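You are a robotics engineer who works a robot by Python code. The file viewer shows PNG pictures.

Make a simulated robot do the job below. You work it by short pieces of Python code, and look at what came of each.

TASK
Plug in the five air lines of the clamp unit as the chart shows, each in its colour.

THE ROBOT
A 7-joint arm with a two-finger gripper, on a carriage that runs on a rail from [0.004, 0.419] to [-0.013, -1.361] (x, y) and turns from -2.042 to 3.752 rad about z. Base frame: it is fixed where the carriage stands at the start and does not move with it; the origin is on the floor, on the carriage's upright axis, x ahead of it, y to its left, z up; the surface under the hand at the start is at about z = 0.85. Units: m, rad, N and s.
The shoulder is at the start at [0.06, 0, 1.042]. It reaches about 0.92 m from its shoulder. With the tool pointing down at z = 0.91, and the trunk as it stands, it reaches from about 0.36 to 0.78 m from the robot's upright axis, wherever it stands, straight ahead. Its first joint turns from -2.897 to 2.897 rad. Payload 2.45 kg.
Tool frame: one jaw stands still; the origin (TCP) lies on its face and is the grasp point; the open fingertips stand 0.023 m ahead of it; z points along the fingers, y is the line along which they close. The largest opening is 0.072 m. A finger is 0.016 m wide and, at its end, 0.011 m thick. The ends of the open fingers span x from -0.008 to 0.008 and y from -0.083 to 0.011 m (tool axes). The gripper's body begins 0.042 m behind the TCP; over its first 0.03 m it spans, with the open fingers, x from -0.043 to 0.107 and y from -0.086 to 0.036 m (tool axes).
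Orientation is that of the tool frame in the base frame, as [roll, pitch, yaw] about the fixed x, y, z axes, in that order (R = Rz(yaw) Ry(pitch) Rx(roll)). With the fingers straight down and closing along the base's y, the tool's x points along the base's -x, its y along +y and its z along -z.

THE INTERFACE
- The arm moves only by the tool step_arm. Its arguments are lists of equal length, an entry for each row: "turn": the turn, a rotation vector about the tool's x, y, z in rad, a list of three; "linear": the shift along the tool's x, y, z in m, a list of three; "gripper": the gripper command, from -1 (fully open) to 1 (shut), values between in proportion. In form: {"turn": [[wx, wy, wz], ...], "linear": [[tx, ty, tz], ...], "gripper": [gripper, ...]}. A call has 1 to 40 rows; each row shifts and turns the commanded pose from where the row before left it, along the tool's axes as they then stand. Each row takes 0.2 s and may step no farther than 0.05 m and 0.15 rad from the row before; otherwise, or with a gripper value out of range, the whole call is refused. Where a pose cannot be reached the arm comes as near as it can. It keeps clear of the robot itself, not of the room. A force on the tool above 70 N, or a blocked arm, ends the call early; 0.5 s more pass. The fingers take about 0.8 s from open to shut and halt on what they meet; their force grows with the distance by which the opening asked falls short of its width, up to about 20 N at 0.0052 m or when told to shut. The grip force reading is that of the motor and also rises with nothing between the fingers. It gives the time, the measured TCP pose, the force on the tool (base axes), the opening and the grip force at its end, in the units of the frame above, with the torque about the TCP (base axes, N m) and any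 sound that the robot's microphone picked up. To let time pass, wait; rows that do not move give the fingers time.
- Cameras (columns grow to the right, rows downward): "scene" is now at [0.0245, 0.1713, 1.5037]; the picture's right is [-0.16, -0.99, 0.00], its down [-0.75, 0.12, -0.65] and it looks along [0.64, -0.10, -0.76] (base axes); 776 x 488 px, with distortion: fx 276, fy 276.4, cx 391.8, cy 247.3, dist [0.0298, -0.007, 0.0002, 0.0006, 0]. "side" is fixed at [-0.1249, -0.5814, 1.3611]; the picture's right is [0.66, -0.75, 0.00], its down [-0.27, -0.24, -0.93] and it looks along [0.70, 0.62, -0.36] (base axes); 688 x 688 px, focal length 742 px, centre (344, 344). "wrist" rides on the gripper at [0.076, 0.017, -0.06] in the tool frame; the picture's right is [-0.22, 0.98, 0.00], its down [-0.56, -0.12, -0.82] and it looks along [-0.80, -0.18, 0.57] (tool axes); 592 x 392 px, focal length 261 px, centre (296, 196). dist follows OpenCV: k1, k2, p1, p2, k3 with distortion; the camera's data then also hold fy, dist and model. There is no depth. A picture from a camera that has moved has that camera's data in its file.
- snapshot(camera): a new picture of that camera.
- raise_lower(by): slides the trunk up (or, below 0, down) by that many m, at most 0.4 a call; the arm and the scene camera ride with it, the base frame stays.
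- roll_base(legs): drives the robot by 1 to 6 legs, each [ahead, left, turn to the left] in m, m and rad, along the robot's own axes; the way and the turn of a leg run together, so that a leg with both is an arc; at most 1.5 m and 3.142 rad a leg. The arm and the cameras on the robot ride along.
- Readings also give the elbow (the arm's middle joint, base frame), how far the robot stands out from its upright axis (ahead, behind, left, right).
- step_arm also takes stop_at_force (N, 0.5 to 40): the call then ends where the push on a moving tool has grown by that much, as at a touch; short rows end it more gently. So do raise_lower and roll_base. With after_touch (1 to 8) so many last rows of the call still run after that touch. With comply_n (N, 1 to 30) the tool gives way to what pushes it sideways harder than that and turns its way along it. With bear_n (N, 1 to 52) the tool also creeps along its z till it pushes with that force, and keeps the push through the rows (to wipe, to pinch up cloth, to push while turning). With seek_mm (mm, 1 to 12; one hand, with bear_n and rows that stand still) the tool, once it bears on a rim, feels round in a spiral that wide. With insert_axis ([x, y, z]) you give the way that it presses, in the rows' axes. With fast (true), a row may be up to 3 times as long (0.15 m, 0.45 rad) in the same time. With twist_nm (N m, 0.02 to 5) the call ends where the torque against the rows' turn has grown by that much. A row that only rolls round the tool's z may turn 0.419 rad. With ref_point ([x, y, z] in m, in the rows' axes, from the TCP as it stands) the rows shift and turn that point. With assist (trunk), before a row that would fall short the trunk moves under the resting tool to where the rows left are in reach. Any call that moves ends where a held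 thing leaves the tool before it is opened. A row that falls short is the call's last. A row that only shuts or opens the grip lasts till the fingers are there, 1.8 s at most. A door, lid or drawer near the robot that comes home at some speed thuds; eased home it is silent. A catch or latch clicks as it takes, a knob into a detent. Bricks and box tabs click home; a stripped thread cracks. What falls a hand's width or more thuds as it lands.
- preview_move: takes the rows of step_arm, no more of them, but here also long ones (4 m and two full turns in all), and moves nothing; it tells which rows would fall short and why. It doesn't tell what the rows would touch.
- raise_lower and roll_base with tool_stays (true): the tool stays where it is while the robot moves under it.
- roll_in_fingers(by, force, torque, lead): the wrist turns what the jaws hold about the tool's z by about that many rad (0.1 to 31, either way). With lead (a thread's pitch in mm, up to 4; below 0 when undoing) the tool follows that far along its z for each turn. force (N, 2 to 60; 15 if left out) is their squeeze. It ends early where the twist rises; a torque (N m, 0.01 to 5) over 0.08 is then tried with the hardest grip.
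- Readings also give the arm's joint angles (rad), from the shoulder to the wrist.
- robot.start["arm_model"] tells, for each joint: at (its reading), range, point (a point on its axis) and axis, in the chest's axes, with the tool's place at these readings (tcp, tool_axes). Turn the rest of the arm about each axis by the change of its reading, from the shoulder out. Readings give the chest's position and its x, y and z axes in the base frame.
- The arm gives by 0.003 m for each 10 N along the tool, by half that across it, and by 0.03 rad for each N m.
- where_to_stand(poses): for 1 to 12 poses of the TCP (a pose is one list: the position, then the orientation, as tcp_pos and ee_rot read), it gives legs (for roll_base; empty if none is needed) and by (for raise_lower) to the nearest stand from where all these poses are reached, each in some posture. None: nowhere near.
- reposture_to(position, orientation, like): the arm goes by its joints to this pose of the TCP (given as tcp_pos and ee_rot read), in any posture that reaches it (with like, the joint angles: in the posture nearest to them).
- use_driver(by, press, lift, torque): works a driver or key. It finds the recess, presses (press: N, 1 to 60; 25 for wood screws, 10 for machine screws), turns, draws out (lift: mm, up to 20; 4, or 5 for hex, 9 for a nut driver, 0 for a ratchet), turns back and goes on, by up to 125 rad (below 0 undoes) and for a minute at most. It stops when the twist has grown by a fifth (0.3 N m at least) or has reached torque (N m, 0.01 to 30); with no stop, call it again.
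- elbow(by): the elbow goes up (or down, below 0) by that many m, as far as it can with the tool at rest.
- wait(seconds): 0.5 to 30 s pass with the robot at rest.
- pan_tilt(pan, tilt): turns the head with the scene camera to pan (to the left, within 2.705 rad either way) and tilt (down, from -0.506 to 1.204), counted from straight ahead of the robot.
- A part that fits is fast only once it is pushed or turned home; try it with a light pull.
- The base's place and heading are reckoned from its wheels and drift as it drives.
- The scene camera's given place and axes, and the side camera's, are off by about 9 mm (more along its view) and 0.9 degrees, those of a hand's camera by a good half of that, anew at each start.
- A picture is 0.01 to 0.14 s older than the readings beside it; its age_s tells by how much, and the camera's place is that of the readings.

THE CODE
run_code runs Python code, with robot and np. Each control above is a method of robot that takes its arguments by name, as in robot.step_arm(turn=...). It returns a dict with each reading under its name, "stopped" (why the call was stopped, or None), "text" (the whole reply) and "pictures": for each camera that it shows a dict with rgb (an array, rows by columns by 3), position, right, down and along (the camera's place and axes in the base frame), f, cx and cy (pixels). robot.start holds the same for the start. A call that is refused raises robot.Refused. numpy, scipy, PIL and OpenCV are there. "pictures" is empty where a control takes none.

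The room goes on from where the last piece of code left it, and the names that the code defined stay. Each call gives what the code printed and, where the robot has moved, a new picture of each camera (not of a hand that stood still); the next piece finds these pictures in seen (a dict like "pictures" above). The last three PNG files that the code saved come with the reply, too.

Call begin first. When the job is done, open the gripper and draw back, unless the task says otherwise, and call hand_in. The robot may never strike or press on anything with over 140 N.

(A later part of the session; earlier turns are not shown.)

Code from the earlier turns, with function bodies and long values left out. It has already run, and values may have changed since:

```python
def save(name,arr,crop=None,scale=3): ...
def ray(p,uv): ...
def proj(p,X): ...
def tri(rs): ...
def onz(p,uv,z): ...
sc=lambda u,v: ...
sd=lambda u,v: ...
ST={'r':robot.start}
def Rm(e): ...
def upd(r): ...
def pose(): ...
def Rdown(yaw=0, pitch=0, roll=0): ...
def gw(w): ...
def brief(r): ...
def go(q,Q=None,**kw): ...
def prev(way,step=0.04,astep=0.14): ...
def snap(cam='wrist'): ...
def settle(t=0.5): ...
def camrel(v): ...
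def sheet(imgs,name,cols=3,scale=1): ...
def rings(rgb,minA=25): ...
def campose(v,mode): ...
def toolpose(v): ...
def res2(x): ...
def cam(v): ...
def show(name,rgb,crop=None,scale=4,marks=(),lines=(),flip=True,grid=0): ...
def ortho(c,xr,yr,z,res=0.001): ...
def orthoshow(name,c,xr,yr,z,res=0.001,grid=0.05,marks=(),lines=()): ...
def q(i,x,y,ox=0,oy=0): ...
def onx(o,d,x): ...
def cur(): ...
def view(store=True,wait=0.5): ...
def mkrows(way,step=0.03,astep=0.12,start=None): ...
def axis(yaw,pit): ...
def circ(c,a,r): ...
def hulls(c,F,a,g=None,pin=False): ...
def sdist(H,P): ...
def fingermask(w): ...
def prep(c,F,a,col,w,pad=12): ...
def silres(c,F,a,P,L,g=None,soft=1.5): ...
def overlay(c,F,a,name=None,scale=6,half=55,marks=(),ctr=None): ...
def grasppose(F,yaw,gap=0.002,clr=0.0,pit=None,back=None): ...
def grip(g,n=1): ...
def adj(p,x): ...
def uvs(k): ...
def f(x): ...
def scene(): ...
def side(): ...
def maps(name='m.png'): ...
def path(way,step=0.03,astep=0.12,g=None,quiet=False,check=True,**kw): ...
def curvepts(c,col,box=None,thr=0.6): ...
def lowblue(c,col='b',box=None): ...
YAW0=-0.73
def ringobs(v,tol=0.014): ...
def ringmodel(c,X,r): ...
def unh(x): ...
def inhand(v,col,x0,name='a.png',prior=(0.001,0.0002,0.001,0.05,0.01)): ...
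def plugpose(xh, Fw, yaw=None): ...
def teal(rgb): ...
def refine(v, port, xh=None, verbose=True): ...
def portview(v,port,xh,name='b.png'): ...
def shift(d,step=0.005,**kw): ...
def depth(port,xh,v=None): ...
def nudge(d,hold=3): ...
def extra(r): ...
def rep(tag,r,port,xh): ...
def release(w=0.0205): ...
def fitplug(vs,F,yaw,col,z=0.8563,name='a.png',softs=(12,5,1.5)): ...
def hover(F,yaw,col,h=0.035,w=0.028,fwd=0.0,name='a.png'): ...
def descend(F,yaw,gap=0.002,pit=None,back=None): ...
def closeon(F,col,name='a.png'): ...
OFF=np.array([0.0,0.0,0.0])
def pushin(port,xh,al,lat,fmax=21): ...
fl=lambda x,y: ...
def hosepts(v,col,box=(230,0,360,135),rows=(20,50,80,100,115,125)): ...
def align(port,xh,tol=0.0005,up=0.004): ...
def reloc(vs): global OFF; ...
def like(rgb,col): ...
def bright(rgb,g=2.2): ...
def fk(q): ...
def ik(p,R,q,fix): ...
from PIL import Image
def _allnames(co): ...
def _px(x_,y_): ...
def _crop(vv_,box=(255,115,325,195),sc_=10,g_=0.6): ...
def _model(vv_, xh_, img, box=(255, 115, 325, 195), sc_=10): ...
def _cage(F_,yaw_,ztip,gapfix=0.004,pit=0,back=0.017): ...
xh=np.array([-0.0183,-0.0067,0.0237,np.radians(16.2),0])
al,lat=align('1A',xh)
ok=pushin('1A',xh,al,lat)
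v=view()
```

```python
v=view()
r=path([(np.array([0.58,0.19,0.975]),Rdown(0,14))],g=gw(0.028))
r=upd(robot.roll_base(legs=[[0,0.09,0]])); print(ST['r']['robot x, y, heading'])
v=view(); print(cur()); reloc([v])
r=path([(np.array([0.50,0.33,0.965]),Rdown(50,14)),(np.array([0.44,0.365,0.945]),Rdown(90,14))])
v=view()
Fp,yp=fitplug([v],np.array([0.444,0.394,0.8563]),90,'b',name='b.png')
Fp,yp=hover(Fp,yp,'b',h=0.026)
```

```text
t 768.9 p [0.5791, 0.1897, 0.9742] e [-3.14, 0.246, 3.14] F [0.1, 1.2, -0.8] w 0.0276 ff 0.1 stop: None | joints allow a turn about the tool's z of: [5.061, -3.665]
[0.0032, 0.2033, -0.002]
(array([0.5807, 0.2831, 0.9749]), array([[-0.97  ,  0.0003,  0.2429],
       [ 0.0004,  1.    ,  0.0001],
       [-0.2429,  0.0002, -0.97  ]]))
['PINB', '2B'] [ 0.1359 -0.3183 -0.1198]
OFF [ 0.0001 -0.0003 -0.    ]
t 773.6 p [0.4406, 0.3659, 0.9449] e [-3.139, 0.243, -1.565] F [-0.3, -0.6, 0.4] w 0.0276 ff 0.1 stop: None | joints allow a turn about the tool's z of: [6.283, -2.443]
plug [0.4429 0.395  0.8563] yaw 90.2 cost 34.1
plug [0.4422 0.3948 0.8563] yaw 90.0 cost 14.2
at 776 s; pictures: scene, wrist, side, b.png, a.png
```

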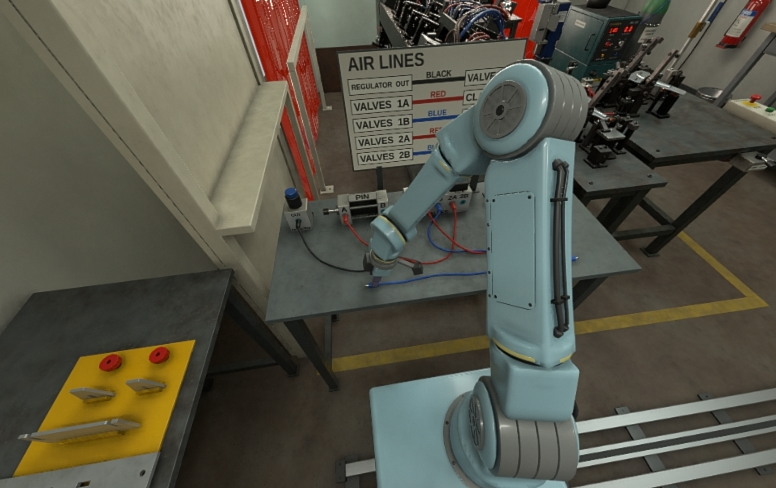

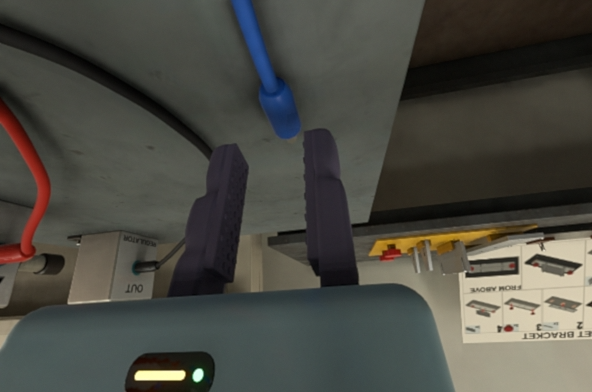

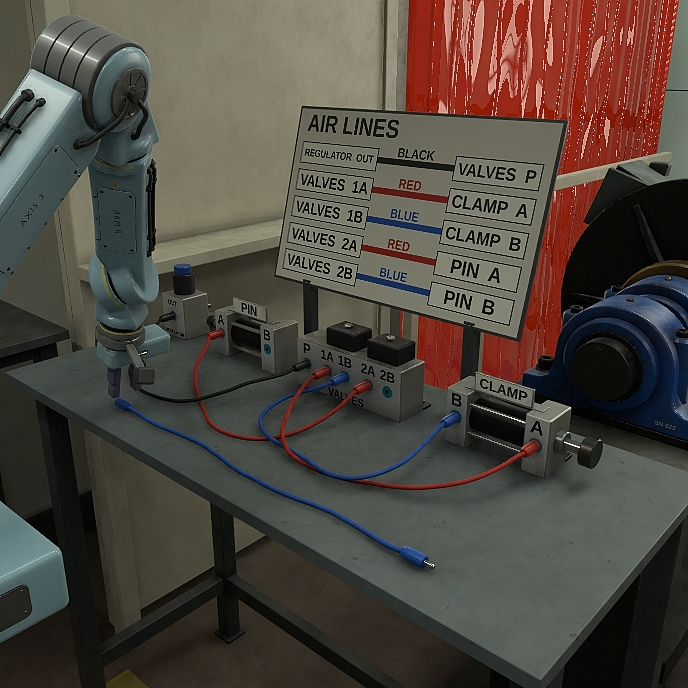

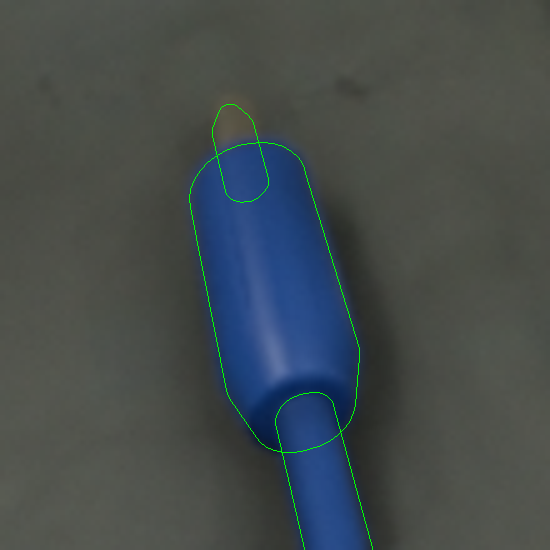

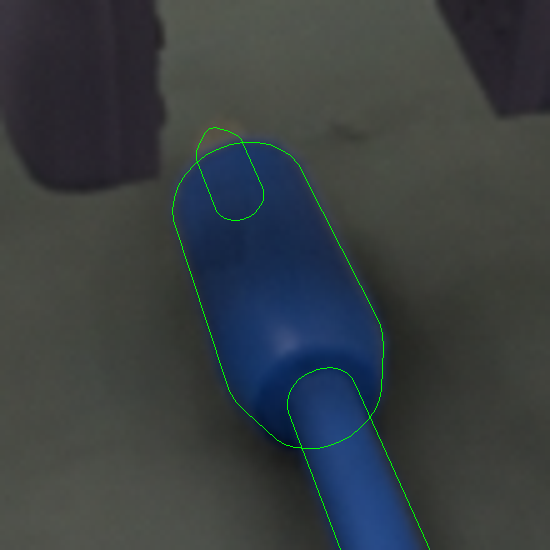

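```python
if descend(Fp,yp):
    xe,xf,vg=closeon(Fp,'b')
    print(xe,xf)
```

```text
before touch [-0.4092  0.117   3.631 ]
t 780.7 p [0.4325, 0.3727, 0.875] e [3.141, 0.283, -1.577] F [0.3, -0.1, 0.8] w 0.0276 ff 0.0 stop: stopped in row 8: the force on the tool changed by as much as was asked; the commanded pose now lies on the row's line, as far along as the tool got | joints allow a turn about the tool's z of: [5.934, -2.793] ; stopped in row 8: the force on the tool changed by as much as was asked; the commanded pose now lies on the row's line, as far along as the tool got
at touch [0.0311 0.7968 0.3472]
t 781.9 p [0.4326, 0.3729, 0.875] e [3.137, 0.276, -1.579] F [0.2, -0.3, -0.6] w 0.0137 ff 18.8 stop: None | mean force: [0.01, 0.11, -0.22] ; joints allow a turn about the tool's z of: [5.934, -2.793]
expected in hand [-0.0164 -0.0068  0.024 ] 15.792322249514188
in hand F [-0.0152 -0.0067  0.0224] pitch 15.8 yaw 0.0 cost 21.2
[-0.0164 -0.0068  0.024   0.2756  0.    ] [-0.0152 -0.0067  0.0224  0.2762  0.0002]
at 782 s; pictures: scene, wrist, side, a.png
```

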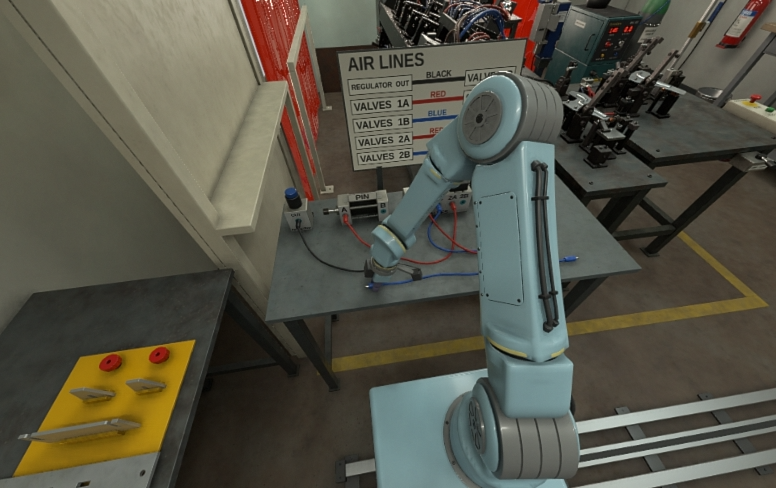

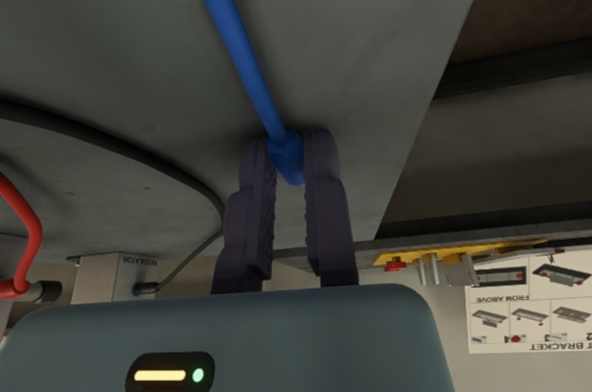

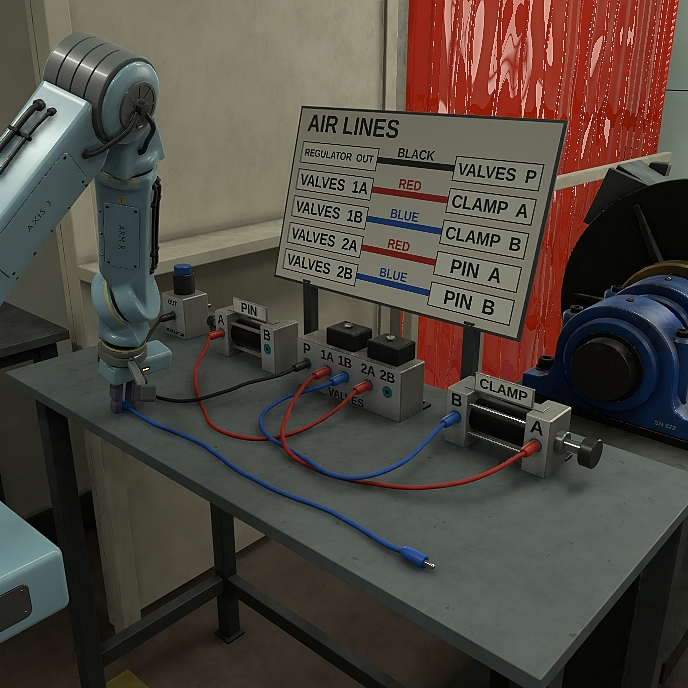

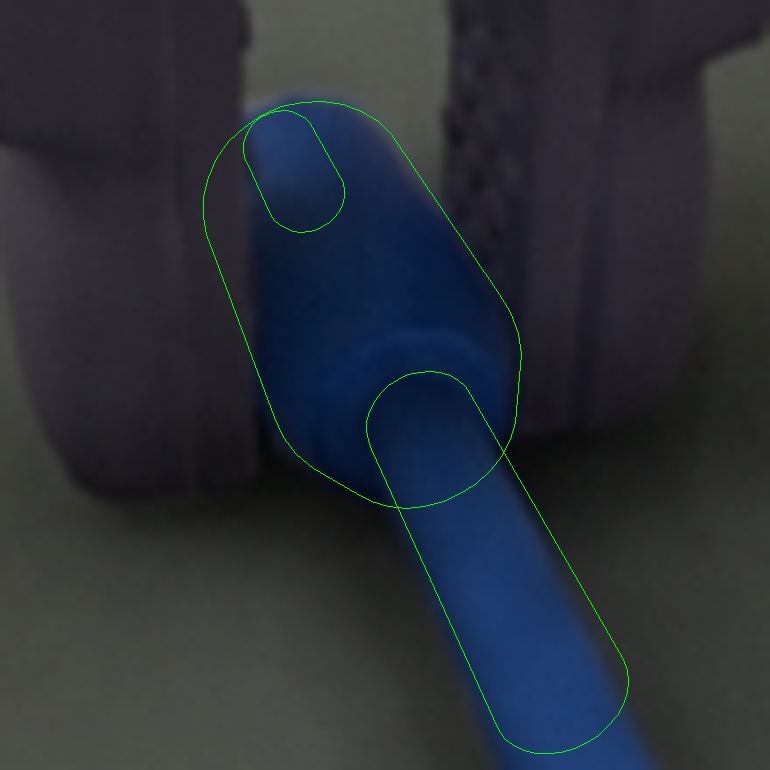

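```python
xh=np.array([-0.0165,-0.0067,0.0236,np.radians(15.9),0])
v=view(); _p,_R=cur()
r=path([(_p+[0.003,0.012,0.03],_R),(np.array([0.47,0.395,0.935]),Rdown(78,16)),(np.array([0.525,0.39,0.94]),Rdown(55,16))],step=0.012,astep=0.07)
v=view()
maps()
```

```text
t 786.0 p [0.5248, 0.3867, 0.9412] e [-3.135, 0.286, -2.176] F [-0.4, -0.3, -1.0] w 0.0137 ff 19.7 stop: None | joints allow a turn about the tool's z of: [5.236, -3.142]
at 786 s; pictures: scene, wrist, side, m.png
```

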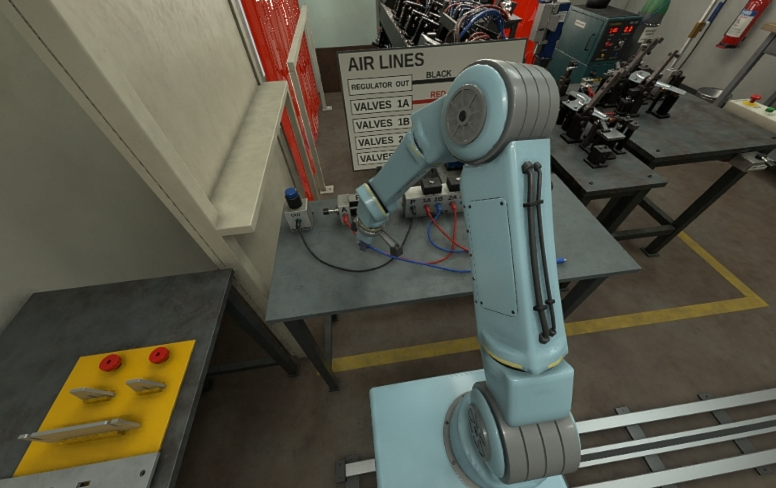

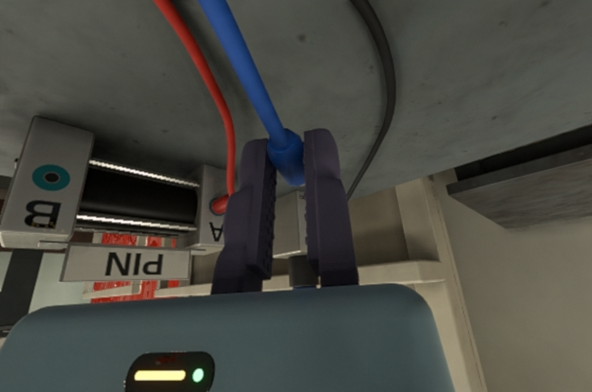

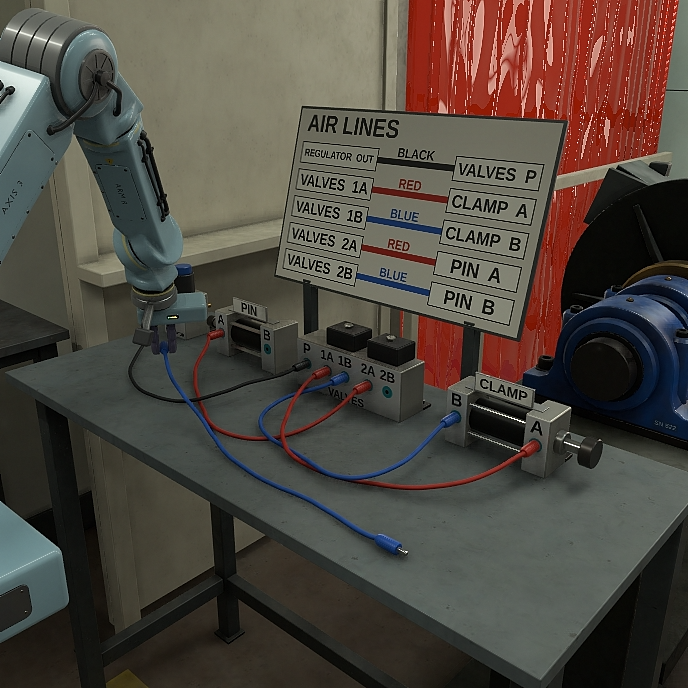

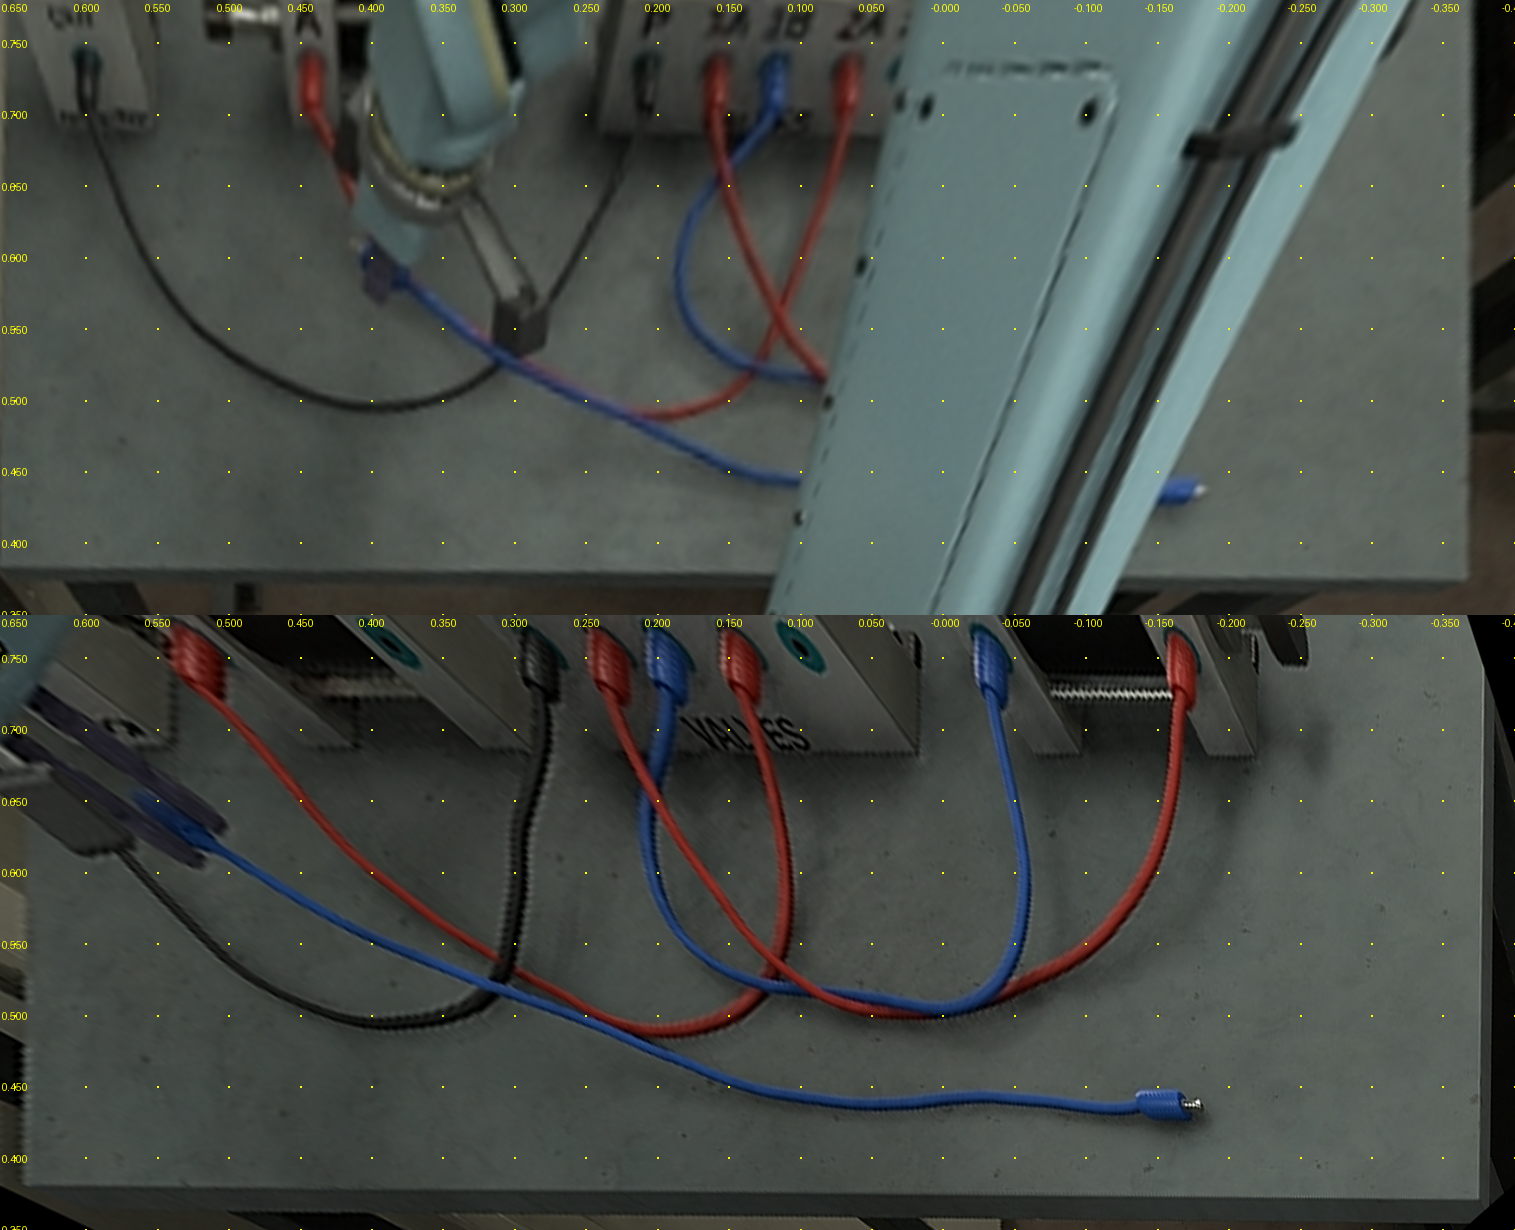

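```python
r=path([(np.array([0.575,0.37,0.94]),Rdown(30,16)),(np.array([0.612,0.345,0.93]),Rdown(YAW0,16))],step=0.012,astep=0.07)
v=view(); reloc([v])
_x=inhand(v,'b',xh,name='c.png')
al,lat=align('PINB',xh)
print(al,lat)
```

```text
t 789.9 p [0.6108, 0.347, 0.9278] e [3.14, 0.272, 3.127] F [-1.1, -0.3, 0.3] w 0.0137 ff 19.9 stop: None | joints allow a turn about the tool's z of: [4.189, -3.84]
numpy/_core/fromnumeric.py:3860: RuntimeWarning: Mean of empty slice.
  return _methods._mean(a, axis=axis, dtype=dtype,
numpy/_core/_methods.py:144: RuntimeWarning: invalid value encountered in scalar divide
  ret = ret.dtype.type(ret / rcount)
Traceback (most recent call last):
  File "code116", line 2, in <module>
    v=view(); reloc([v])
              ~~~~~^^^^^
  File "code58", line 14, in reloc
    OFF=np.mean(D,0)*[1,1,0];print('OFF',OFF)
        ~~~~~~~~~~~~^~~~~~~~
TypeError: can't multiply sequence by non-int of type 'numpy.float64'
at 790 s; pictures: scene, wrist, side
```

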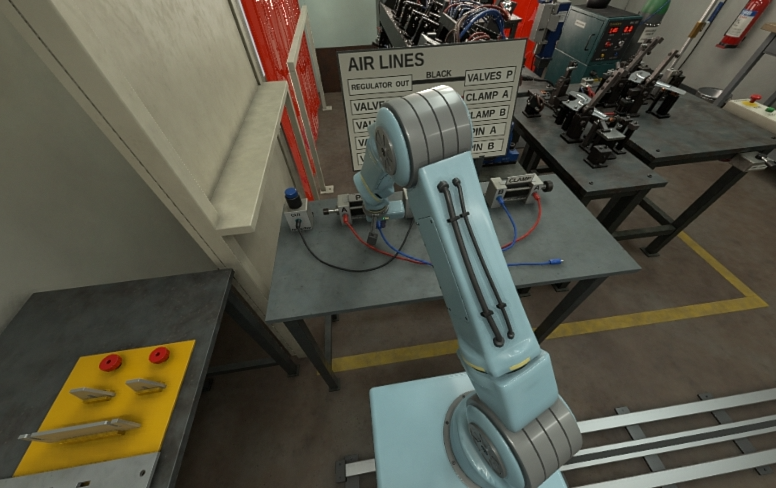

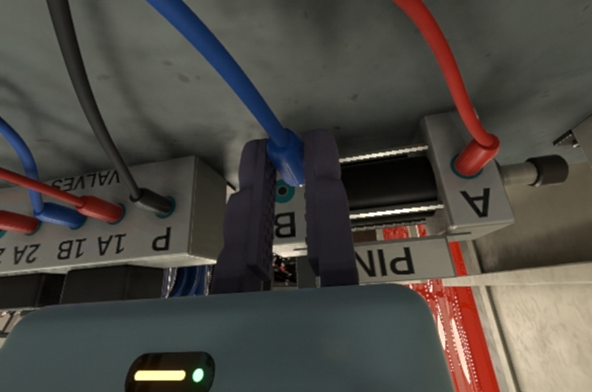

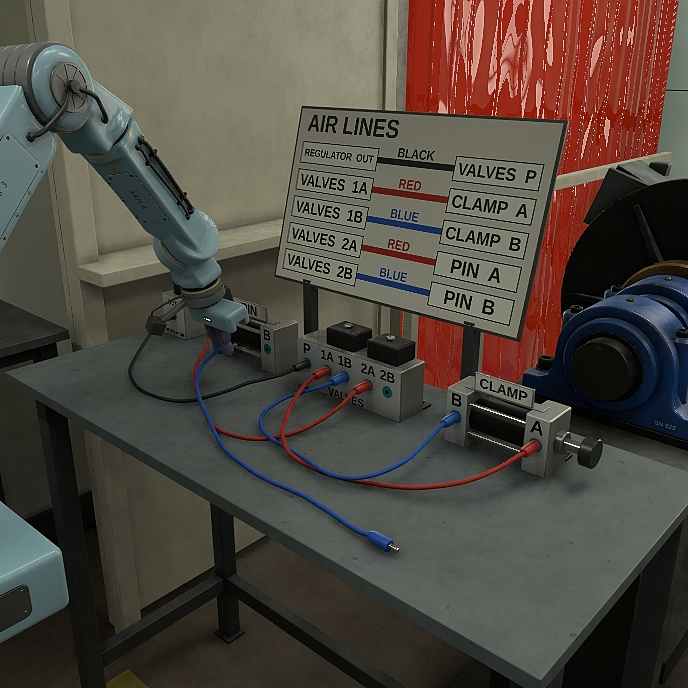

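```python
print(OFF)
_x=inhand(v,'b',xh,name='c.png')
al,lat=align('PINB',xh)
print(al,lat)
```

```text
[ 0.0001 -0.0003 -0.    ]
in hand F [-0.0155 -0.0067  0.0224] pitch 15.8 yaw 0.0 cost 34.9
pose correction [ 0.0002 -0.0011  0.0007  0.     -0.0003  0.0003] rings []
tip - port: along -0.0123 lateral [-0.0009  0.    ] axis [ 0.9998 -0.0189  0.0014]
pose correction [-0.0004 -0.0003 -0.0003 -0.      0.0001 -0.    ] rings []
tip - port: along -0.0066 lateral [-0.0007 -0.0003] axis [ 0.9998 -0.0184  0.0023]
pose correction [-0.0002 -0.0011 -0.0004  0.      0.      0.0002] rings []
tip - port: along -0.0057 lateral [ 0.0001 -0.0007] axis [ 0.9998 -0.0185  0.0025]
pose correction [-0.0001 -0.0009 -0.0003 -0.     -0.     -0.    ] rings []
tip - port: along -0.0062 lateral [-0.001   0.0004] axis [ 0.9998 -0.0186  0.0029]
pose correction [-0.0004 -0.0008 -0.0006  0.      0.0001 -0.    ] rings []
tip - port: along -0.0058 lateral [-0.      0.0002] axis [ 0.9998 -0.0175  0.0022]
-0.005832620037011289 [-0.     -0.      0.0002]
at 798 s; pictures: scene, wrist, side, c.png, a.png, b.png
```

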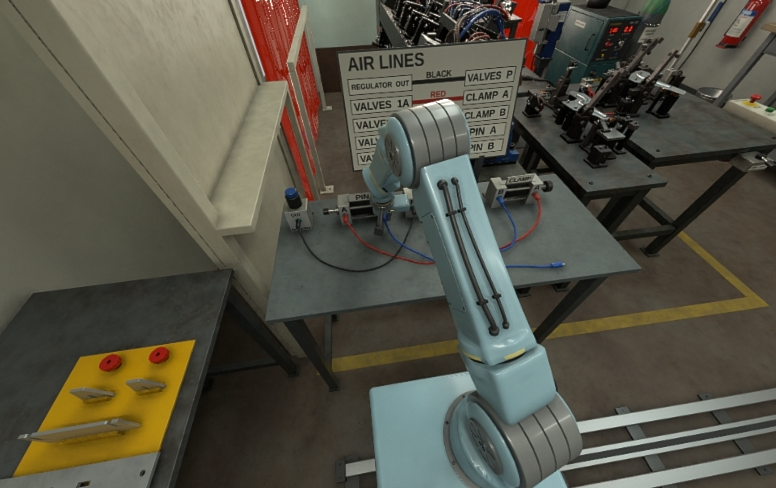

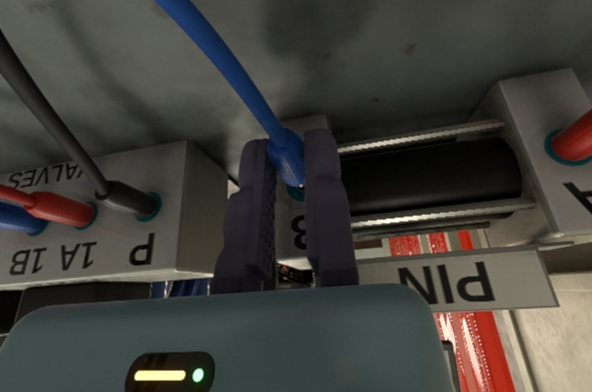

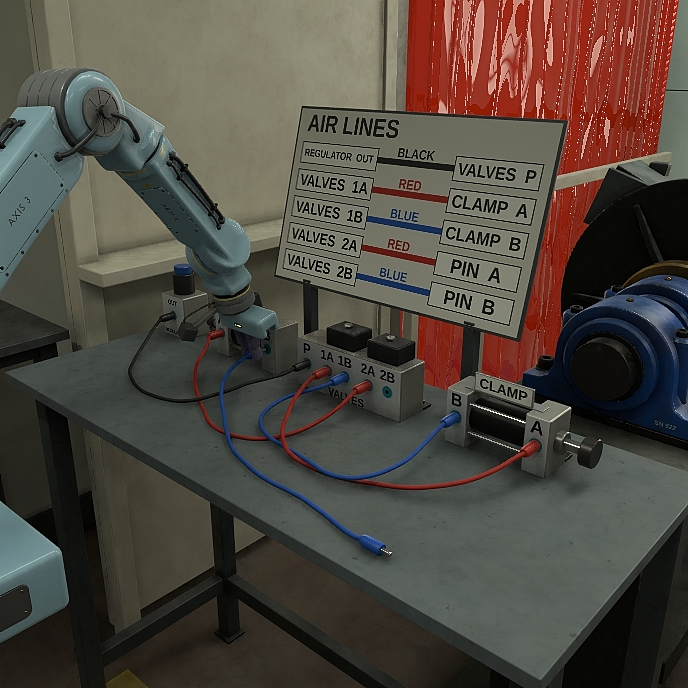

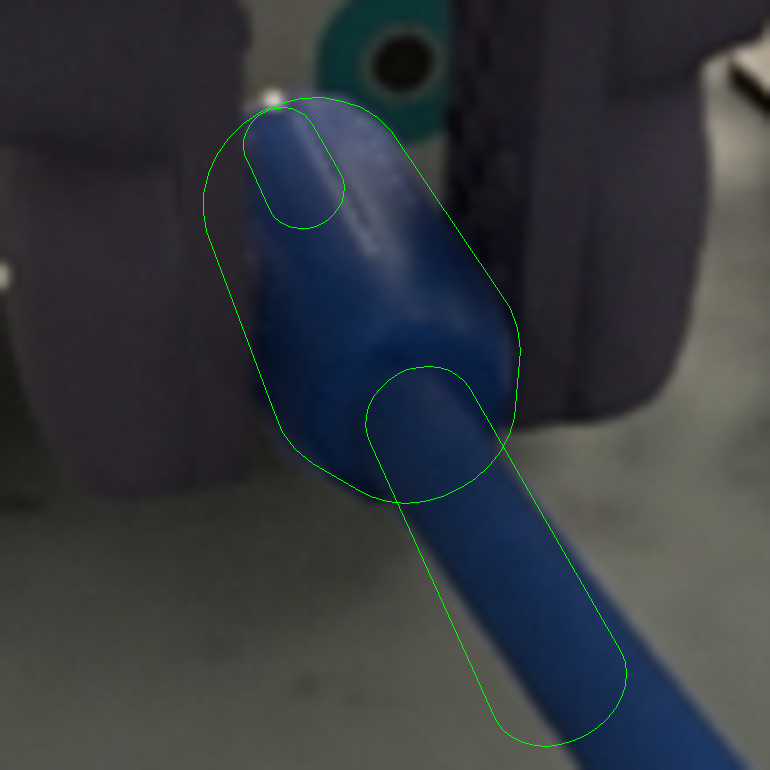

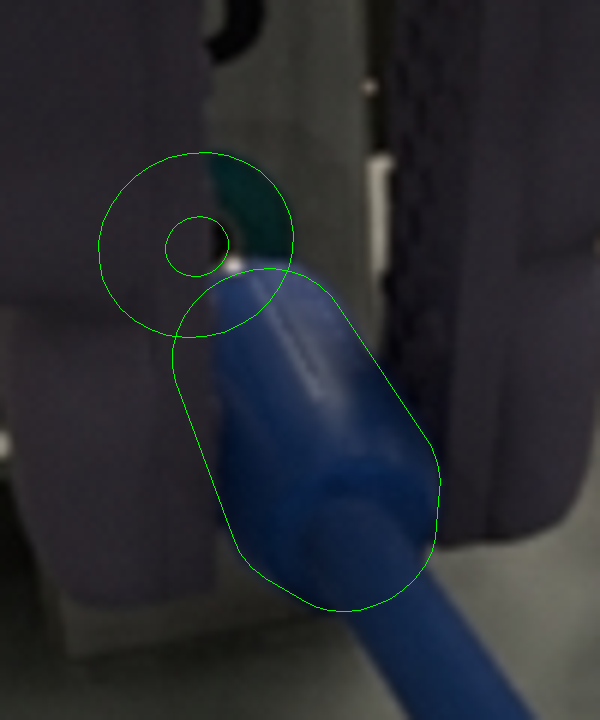

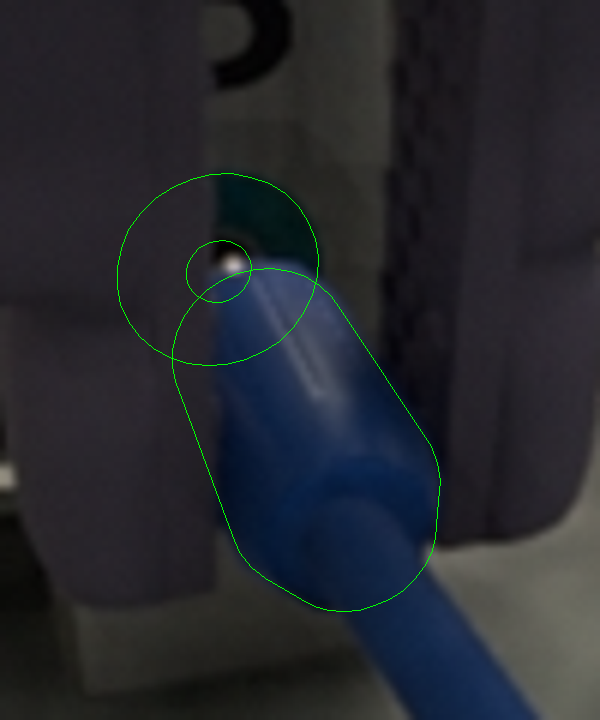

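```python
ok=pushin('PINB',xh,al,lat+np.array([0,0,0.0002]))
print(ok)
```

```text
in [-12.2   2.5   0.2] [-0.3  -0.25 -0.23] 0.0137 {} 
in [-12.6   1.6   0.6] [ 0.01 -0.48 -0.17] 0.0137 {} 
in [-11.2   0.7  -0.6] [-1.07 -1.08 -0.73] 0.0137 {} 
in [-10.3   0.3   0.4] [-2.32 -1.87 -1.58] 0.0137 {} 
in [-9.9  0.4  0.4] [-2.56 -2.35 -0.46] 0.0137 {} 
in [-10.4   0.8  -1.2] [-3.29 -2.36 -0.34] 0.0137 {} 
in [-9.3  0.8 -1.1] [-4.89 -2.15  0.37] 0.0137 {} 
in [-8.3  0.2 -0.4] [-3.55 -2.4   0.1 ] 0.0137 {} 
in [-6.  -0.2 -0.7] [-5.16 -2.39 -0.54] 0.0137 {} 
in [-6.1  0.8 -0.1] [-7.07 -1.98 -0.27] 0.0137 {} 
in [-5.9  0.9 -0.2] [-8.12 -2.37  0.21] 0.0137 {} 
in [-6.1 -0.2  0.7] [-10.6   -2.27  -0.13] 0.0137 {} 
in [-6.  -0.2  0.7] [-11.45  -2.59   0.03] 0.0137 {} 
in [-4.8  1.4  0.5] [-13.15  -1.36   1.39] 0.0137 {} 
in [-2.4  0.3 -1. ] [-9.87 -1.54  2.59] 0.0137 {'heard': 'snap'} 
in [-2.4  0.3 -1. ] [-9.53 -1.57  2.36] 0.0137 {} 
in [-1.2  2.1  0.3] [-10.2   -2.34   0.78] 0.0137 {} 
in [-1.1  2.2  0.3] [-14.15  -2.1    1.42] 0.0137 {} 
in [-1.   2.1  0.4] [-16.82  -2.62   1.15] 0.0137 {} 
back [-1.   2.1  0.3] [-12.68  -2.48   2.82] 0.0137 {} 
back [-1.   2.1  0.3] [-6.27 -3.06  1.93] 0.0137 {} 
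back [-1.   2.1  0.2] [-0.38 -1.91 -0.15] 0.0137 {} 
back [-1.   2.   0.2] [-0.29 -1.26 -0.52] 0.0137 {} 
back [-1.1  2.   0.2] [ 4.88 -1.07 -0.75] 0.0137 {} 
moved under pull 8.0099107158813e-05
relax [-1.1  2.   0.3] [ 0.18 -0.45 -0.01] 0.0137 {} 
True
at 816 s; pictures: scene, wrist, side
```

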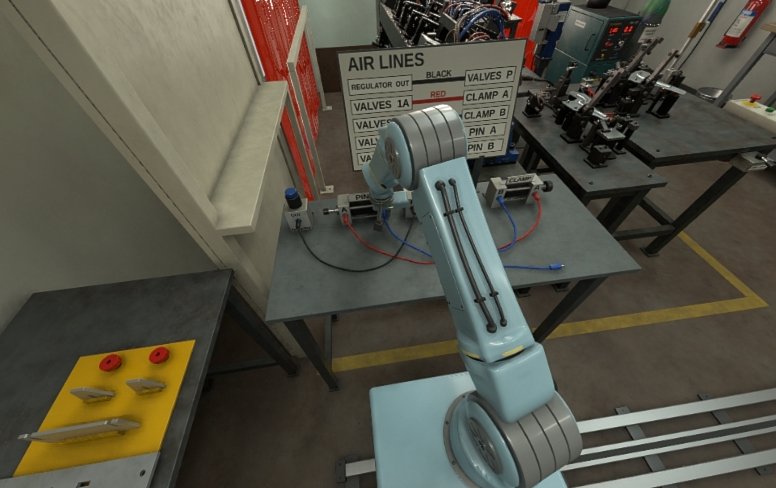

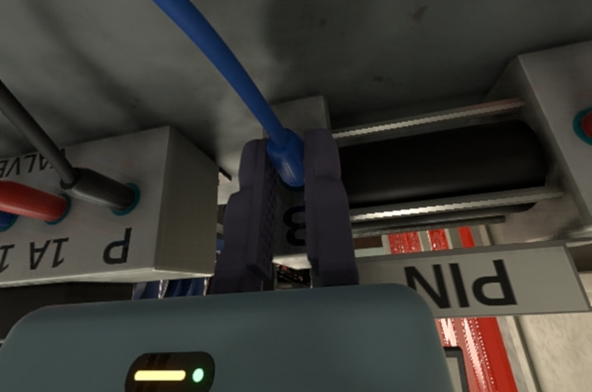

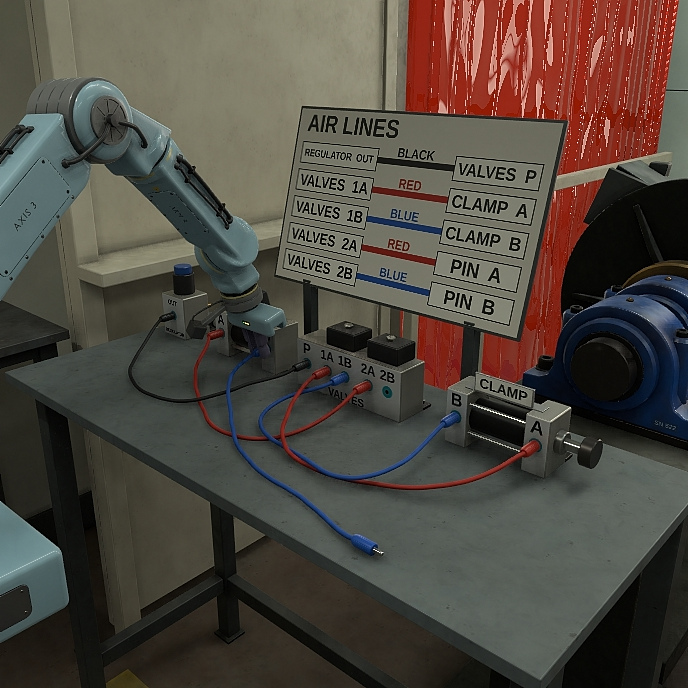

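```python
release()
v=view()
Image.fromarray(np.clip(255*(v['pic']['rgb']/255.)**0.75,0,255).astype(np.uint8)).crop((100,20,440,220)).resize((1190,700),Image.BICUBIC).rotate(180).save('c.png')
r=path([(np.array([0.58,0.30,0.975]),Rdown(0,14))],g=gw(0.028))
r=upd(robot.roll_base(legs=[[0,-0.2,0]])); print(ST['r']['robot x, y, heading'])
v=view(); print(cur())
try: reloc([v])
except Exception as e_: print('reloc',e_)
maps()
```

```text
t 817.0 p [0.6708, 0.3249, 0.9123] e [3.14, 0.28, 3.124] F [-0.3, 0.8, -0.8] w 0.021 ff 0.1 stop: None | mean force: [0.02, 0.14, 0.06] ; joints allow a turn about the tool's z of: [4.014, -3.665]
t 819.8 p [0.6474, 0.326, 0.9601] e [-3.141, 0.28, 3.124] F [-0.4, 0.0, 0.1] w 0.021 ff 0.1 stop: None | joints allow a turn about the tool's z of: [4.189, -3.665]
t 821.4 p [0.5813, 0.2988, 0.9768] e [-3.14, 0.244, 3.138] F [0.2, 0.4, 0.4] w 0.0276 ff 0.1 stop: None | joints allow a turn about the tool's z of: [5.061, -3.84]
[0.0019, 0.0043, -0.007]
(array([0.5786, 0.0977, 0.9756]), array([[-0.9708,  0.005 ,  0.2397],
       [ 0.0045,  1.    , -0.0029],
       [-0.2397, -0.0017, -0.9708]]))
['2B'] [-1.0451  0.7766 -0.157 ]
OFF [-0.001   0.0008 -0.    ]
at 824 s; pictures: scene, wrist, side, c.png, m.png
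```

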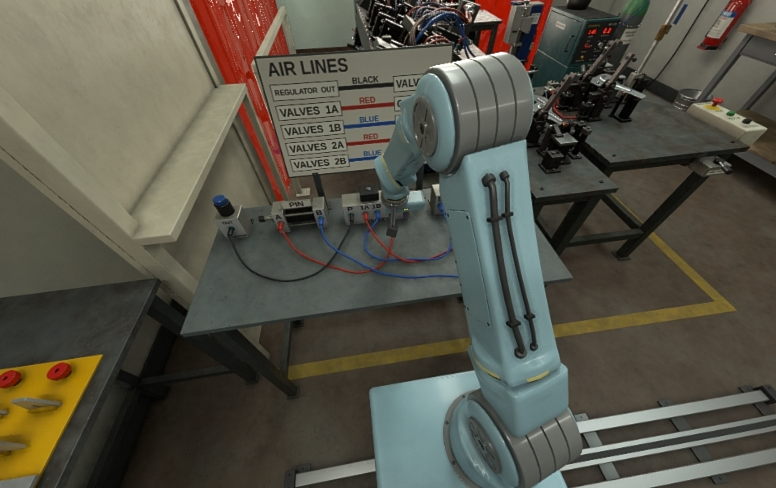

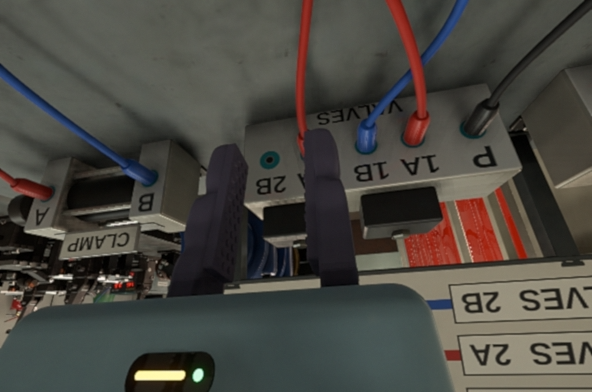

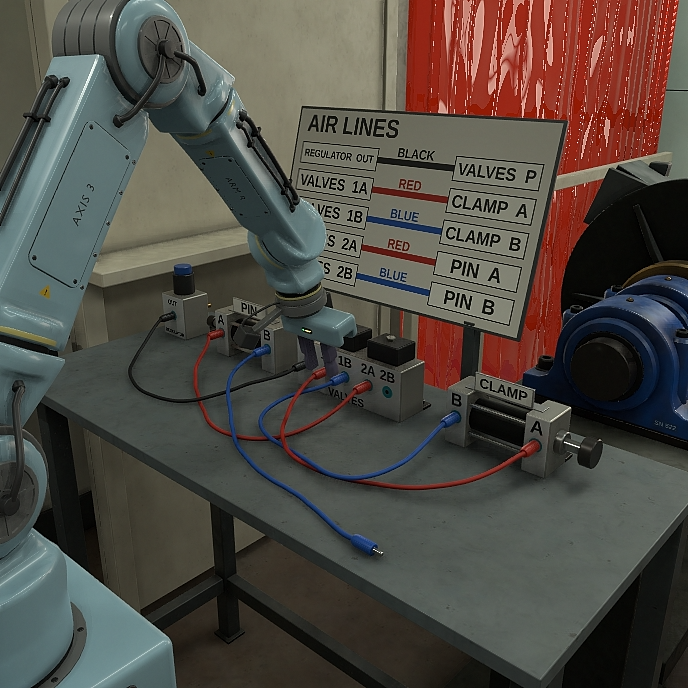

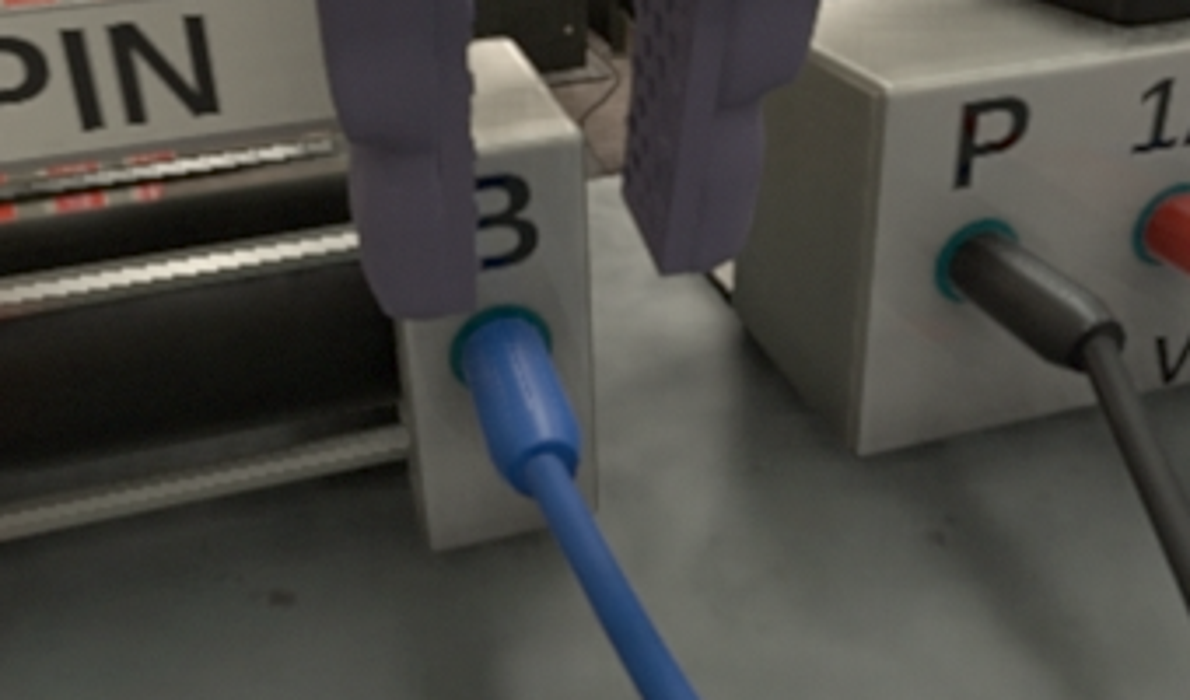

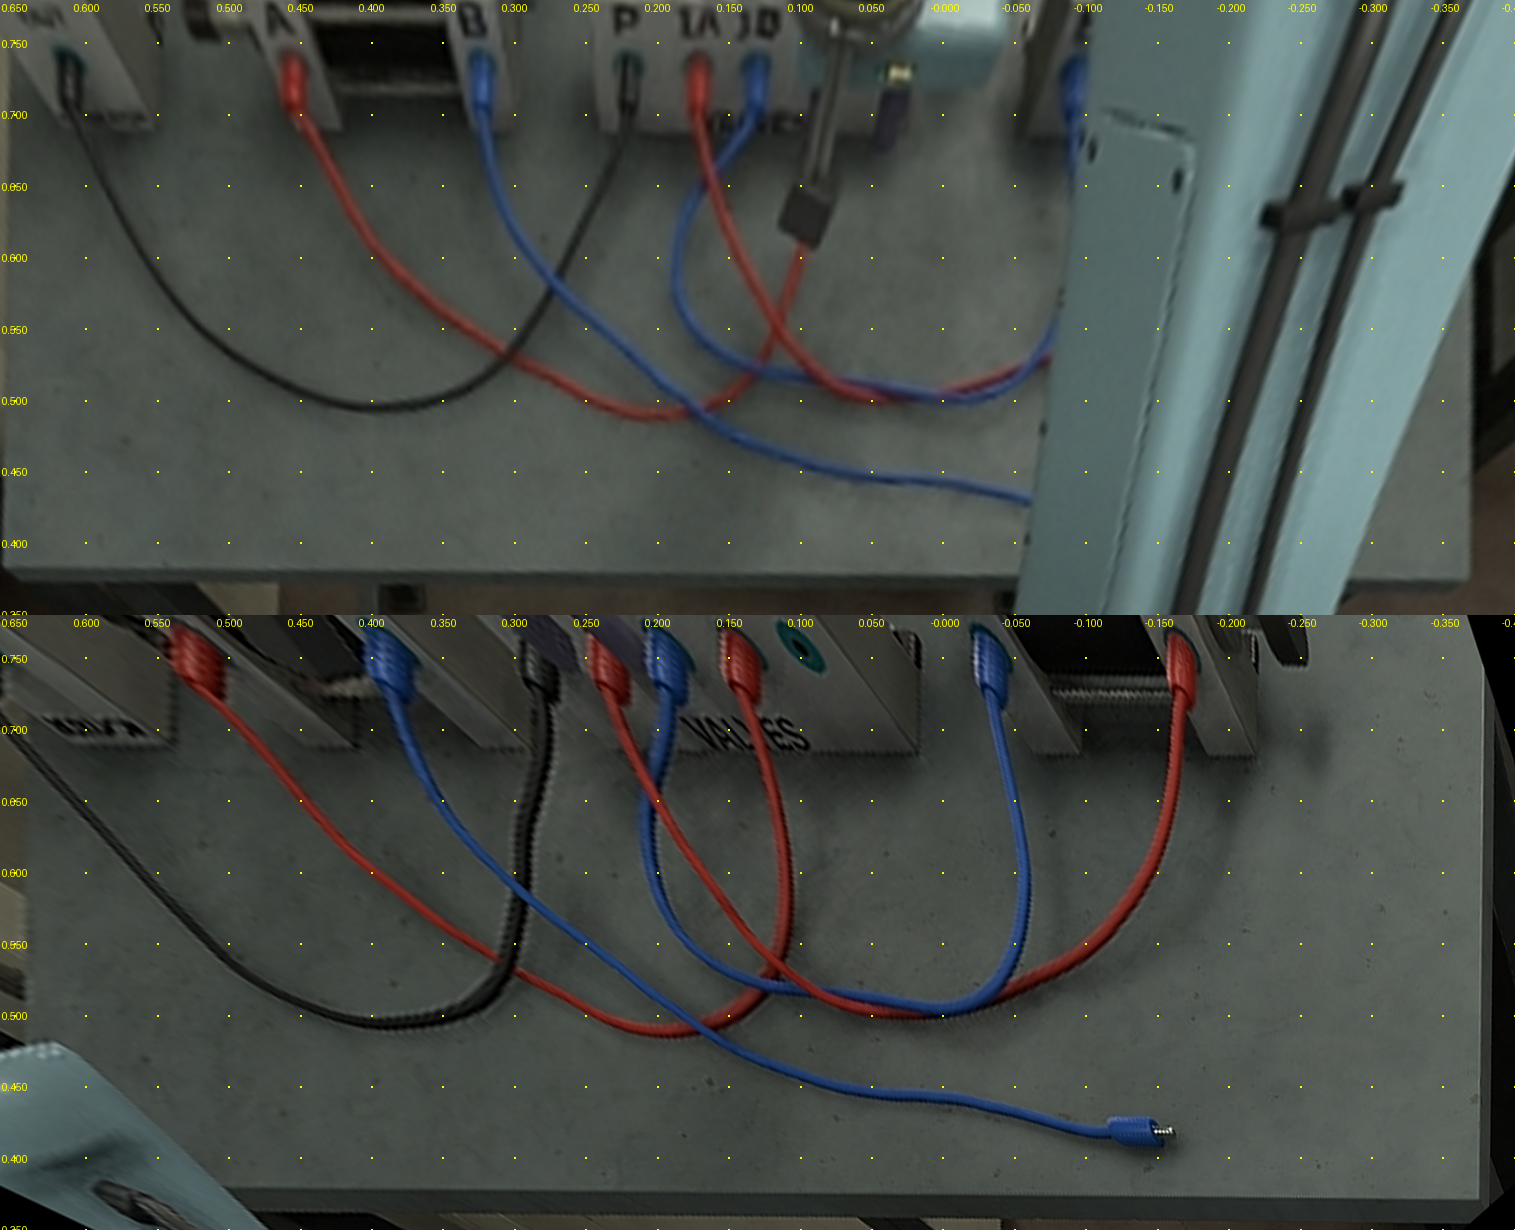

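```python
r=upd(robot.roll_base(legs=[[0,0.11,0]])); print(ST['r']['robot x, y, heading'])
v=view()
r=path([(np.array([0.58,0.08,0.965]),Rdown(0,14))])
v=view()
try: reloc([v])
except Exception as e_: print('reloc',e_)
r=path([(np.array([0.50,-0.06,0.96]),Rdown(-50,14)),(np.array([0.425,-0.118,0.94]),Rdown(-90,14))])
v=view(); print(ST['r']['joint angles'])
Fp,yp=fitplug([v],np.array([0.416,-0.148,0.8563]),-92,'b',name='b.png')
Fp,yp=hover(Fp,yp,'b',h=0.026)
```

```text
[0.0005, 0.1154, -0.009]
t 827.1 p [0.5787, 0.0805, 0.965] e [-3.14, 0.243, 3.138] F [0.5, -0.4, -0.3] w 0.0276 ff 0.0 stop: None | joints allow a turn about the tool's z of: [5.236, -3.491]
['2B'] [-0.2488  0.5136 -0.2501]
OFF [-0.0002  0.0005 -0.    ]
t 830.7 p [0.4256, -0.121, 0.9377] e [3.137, 0.238, 1.567] F [0.5, -0.3, 0.1] w 0.0276 ff 0.1 stop: None | joints allow a turn about the tool's z of: [4.363, -4.712]
[-0.007, 0.567, -0.618, 2.164, 0.185, 0.449, 0.667]
plug [ 0.416  -0.1507  0.8563] yaw -91.6 cost 16.4
plug [ 0.4169 -0.1515  0.8563] yaw -91.6 cost 3.2
at 833 s; pictures: scene, wrist, side, b.png, a.png
```

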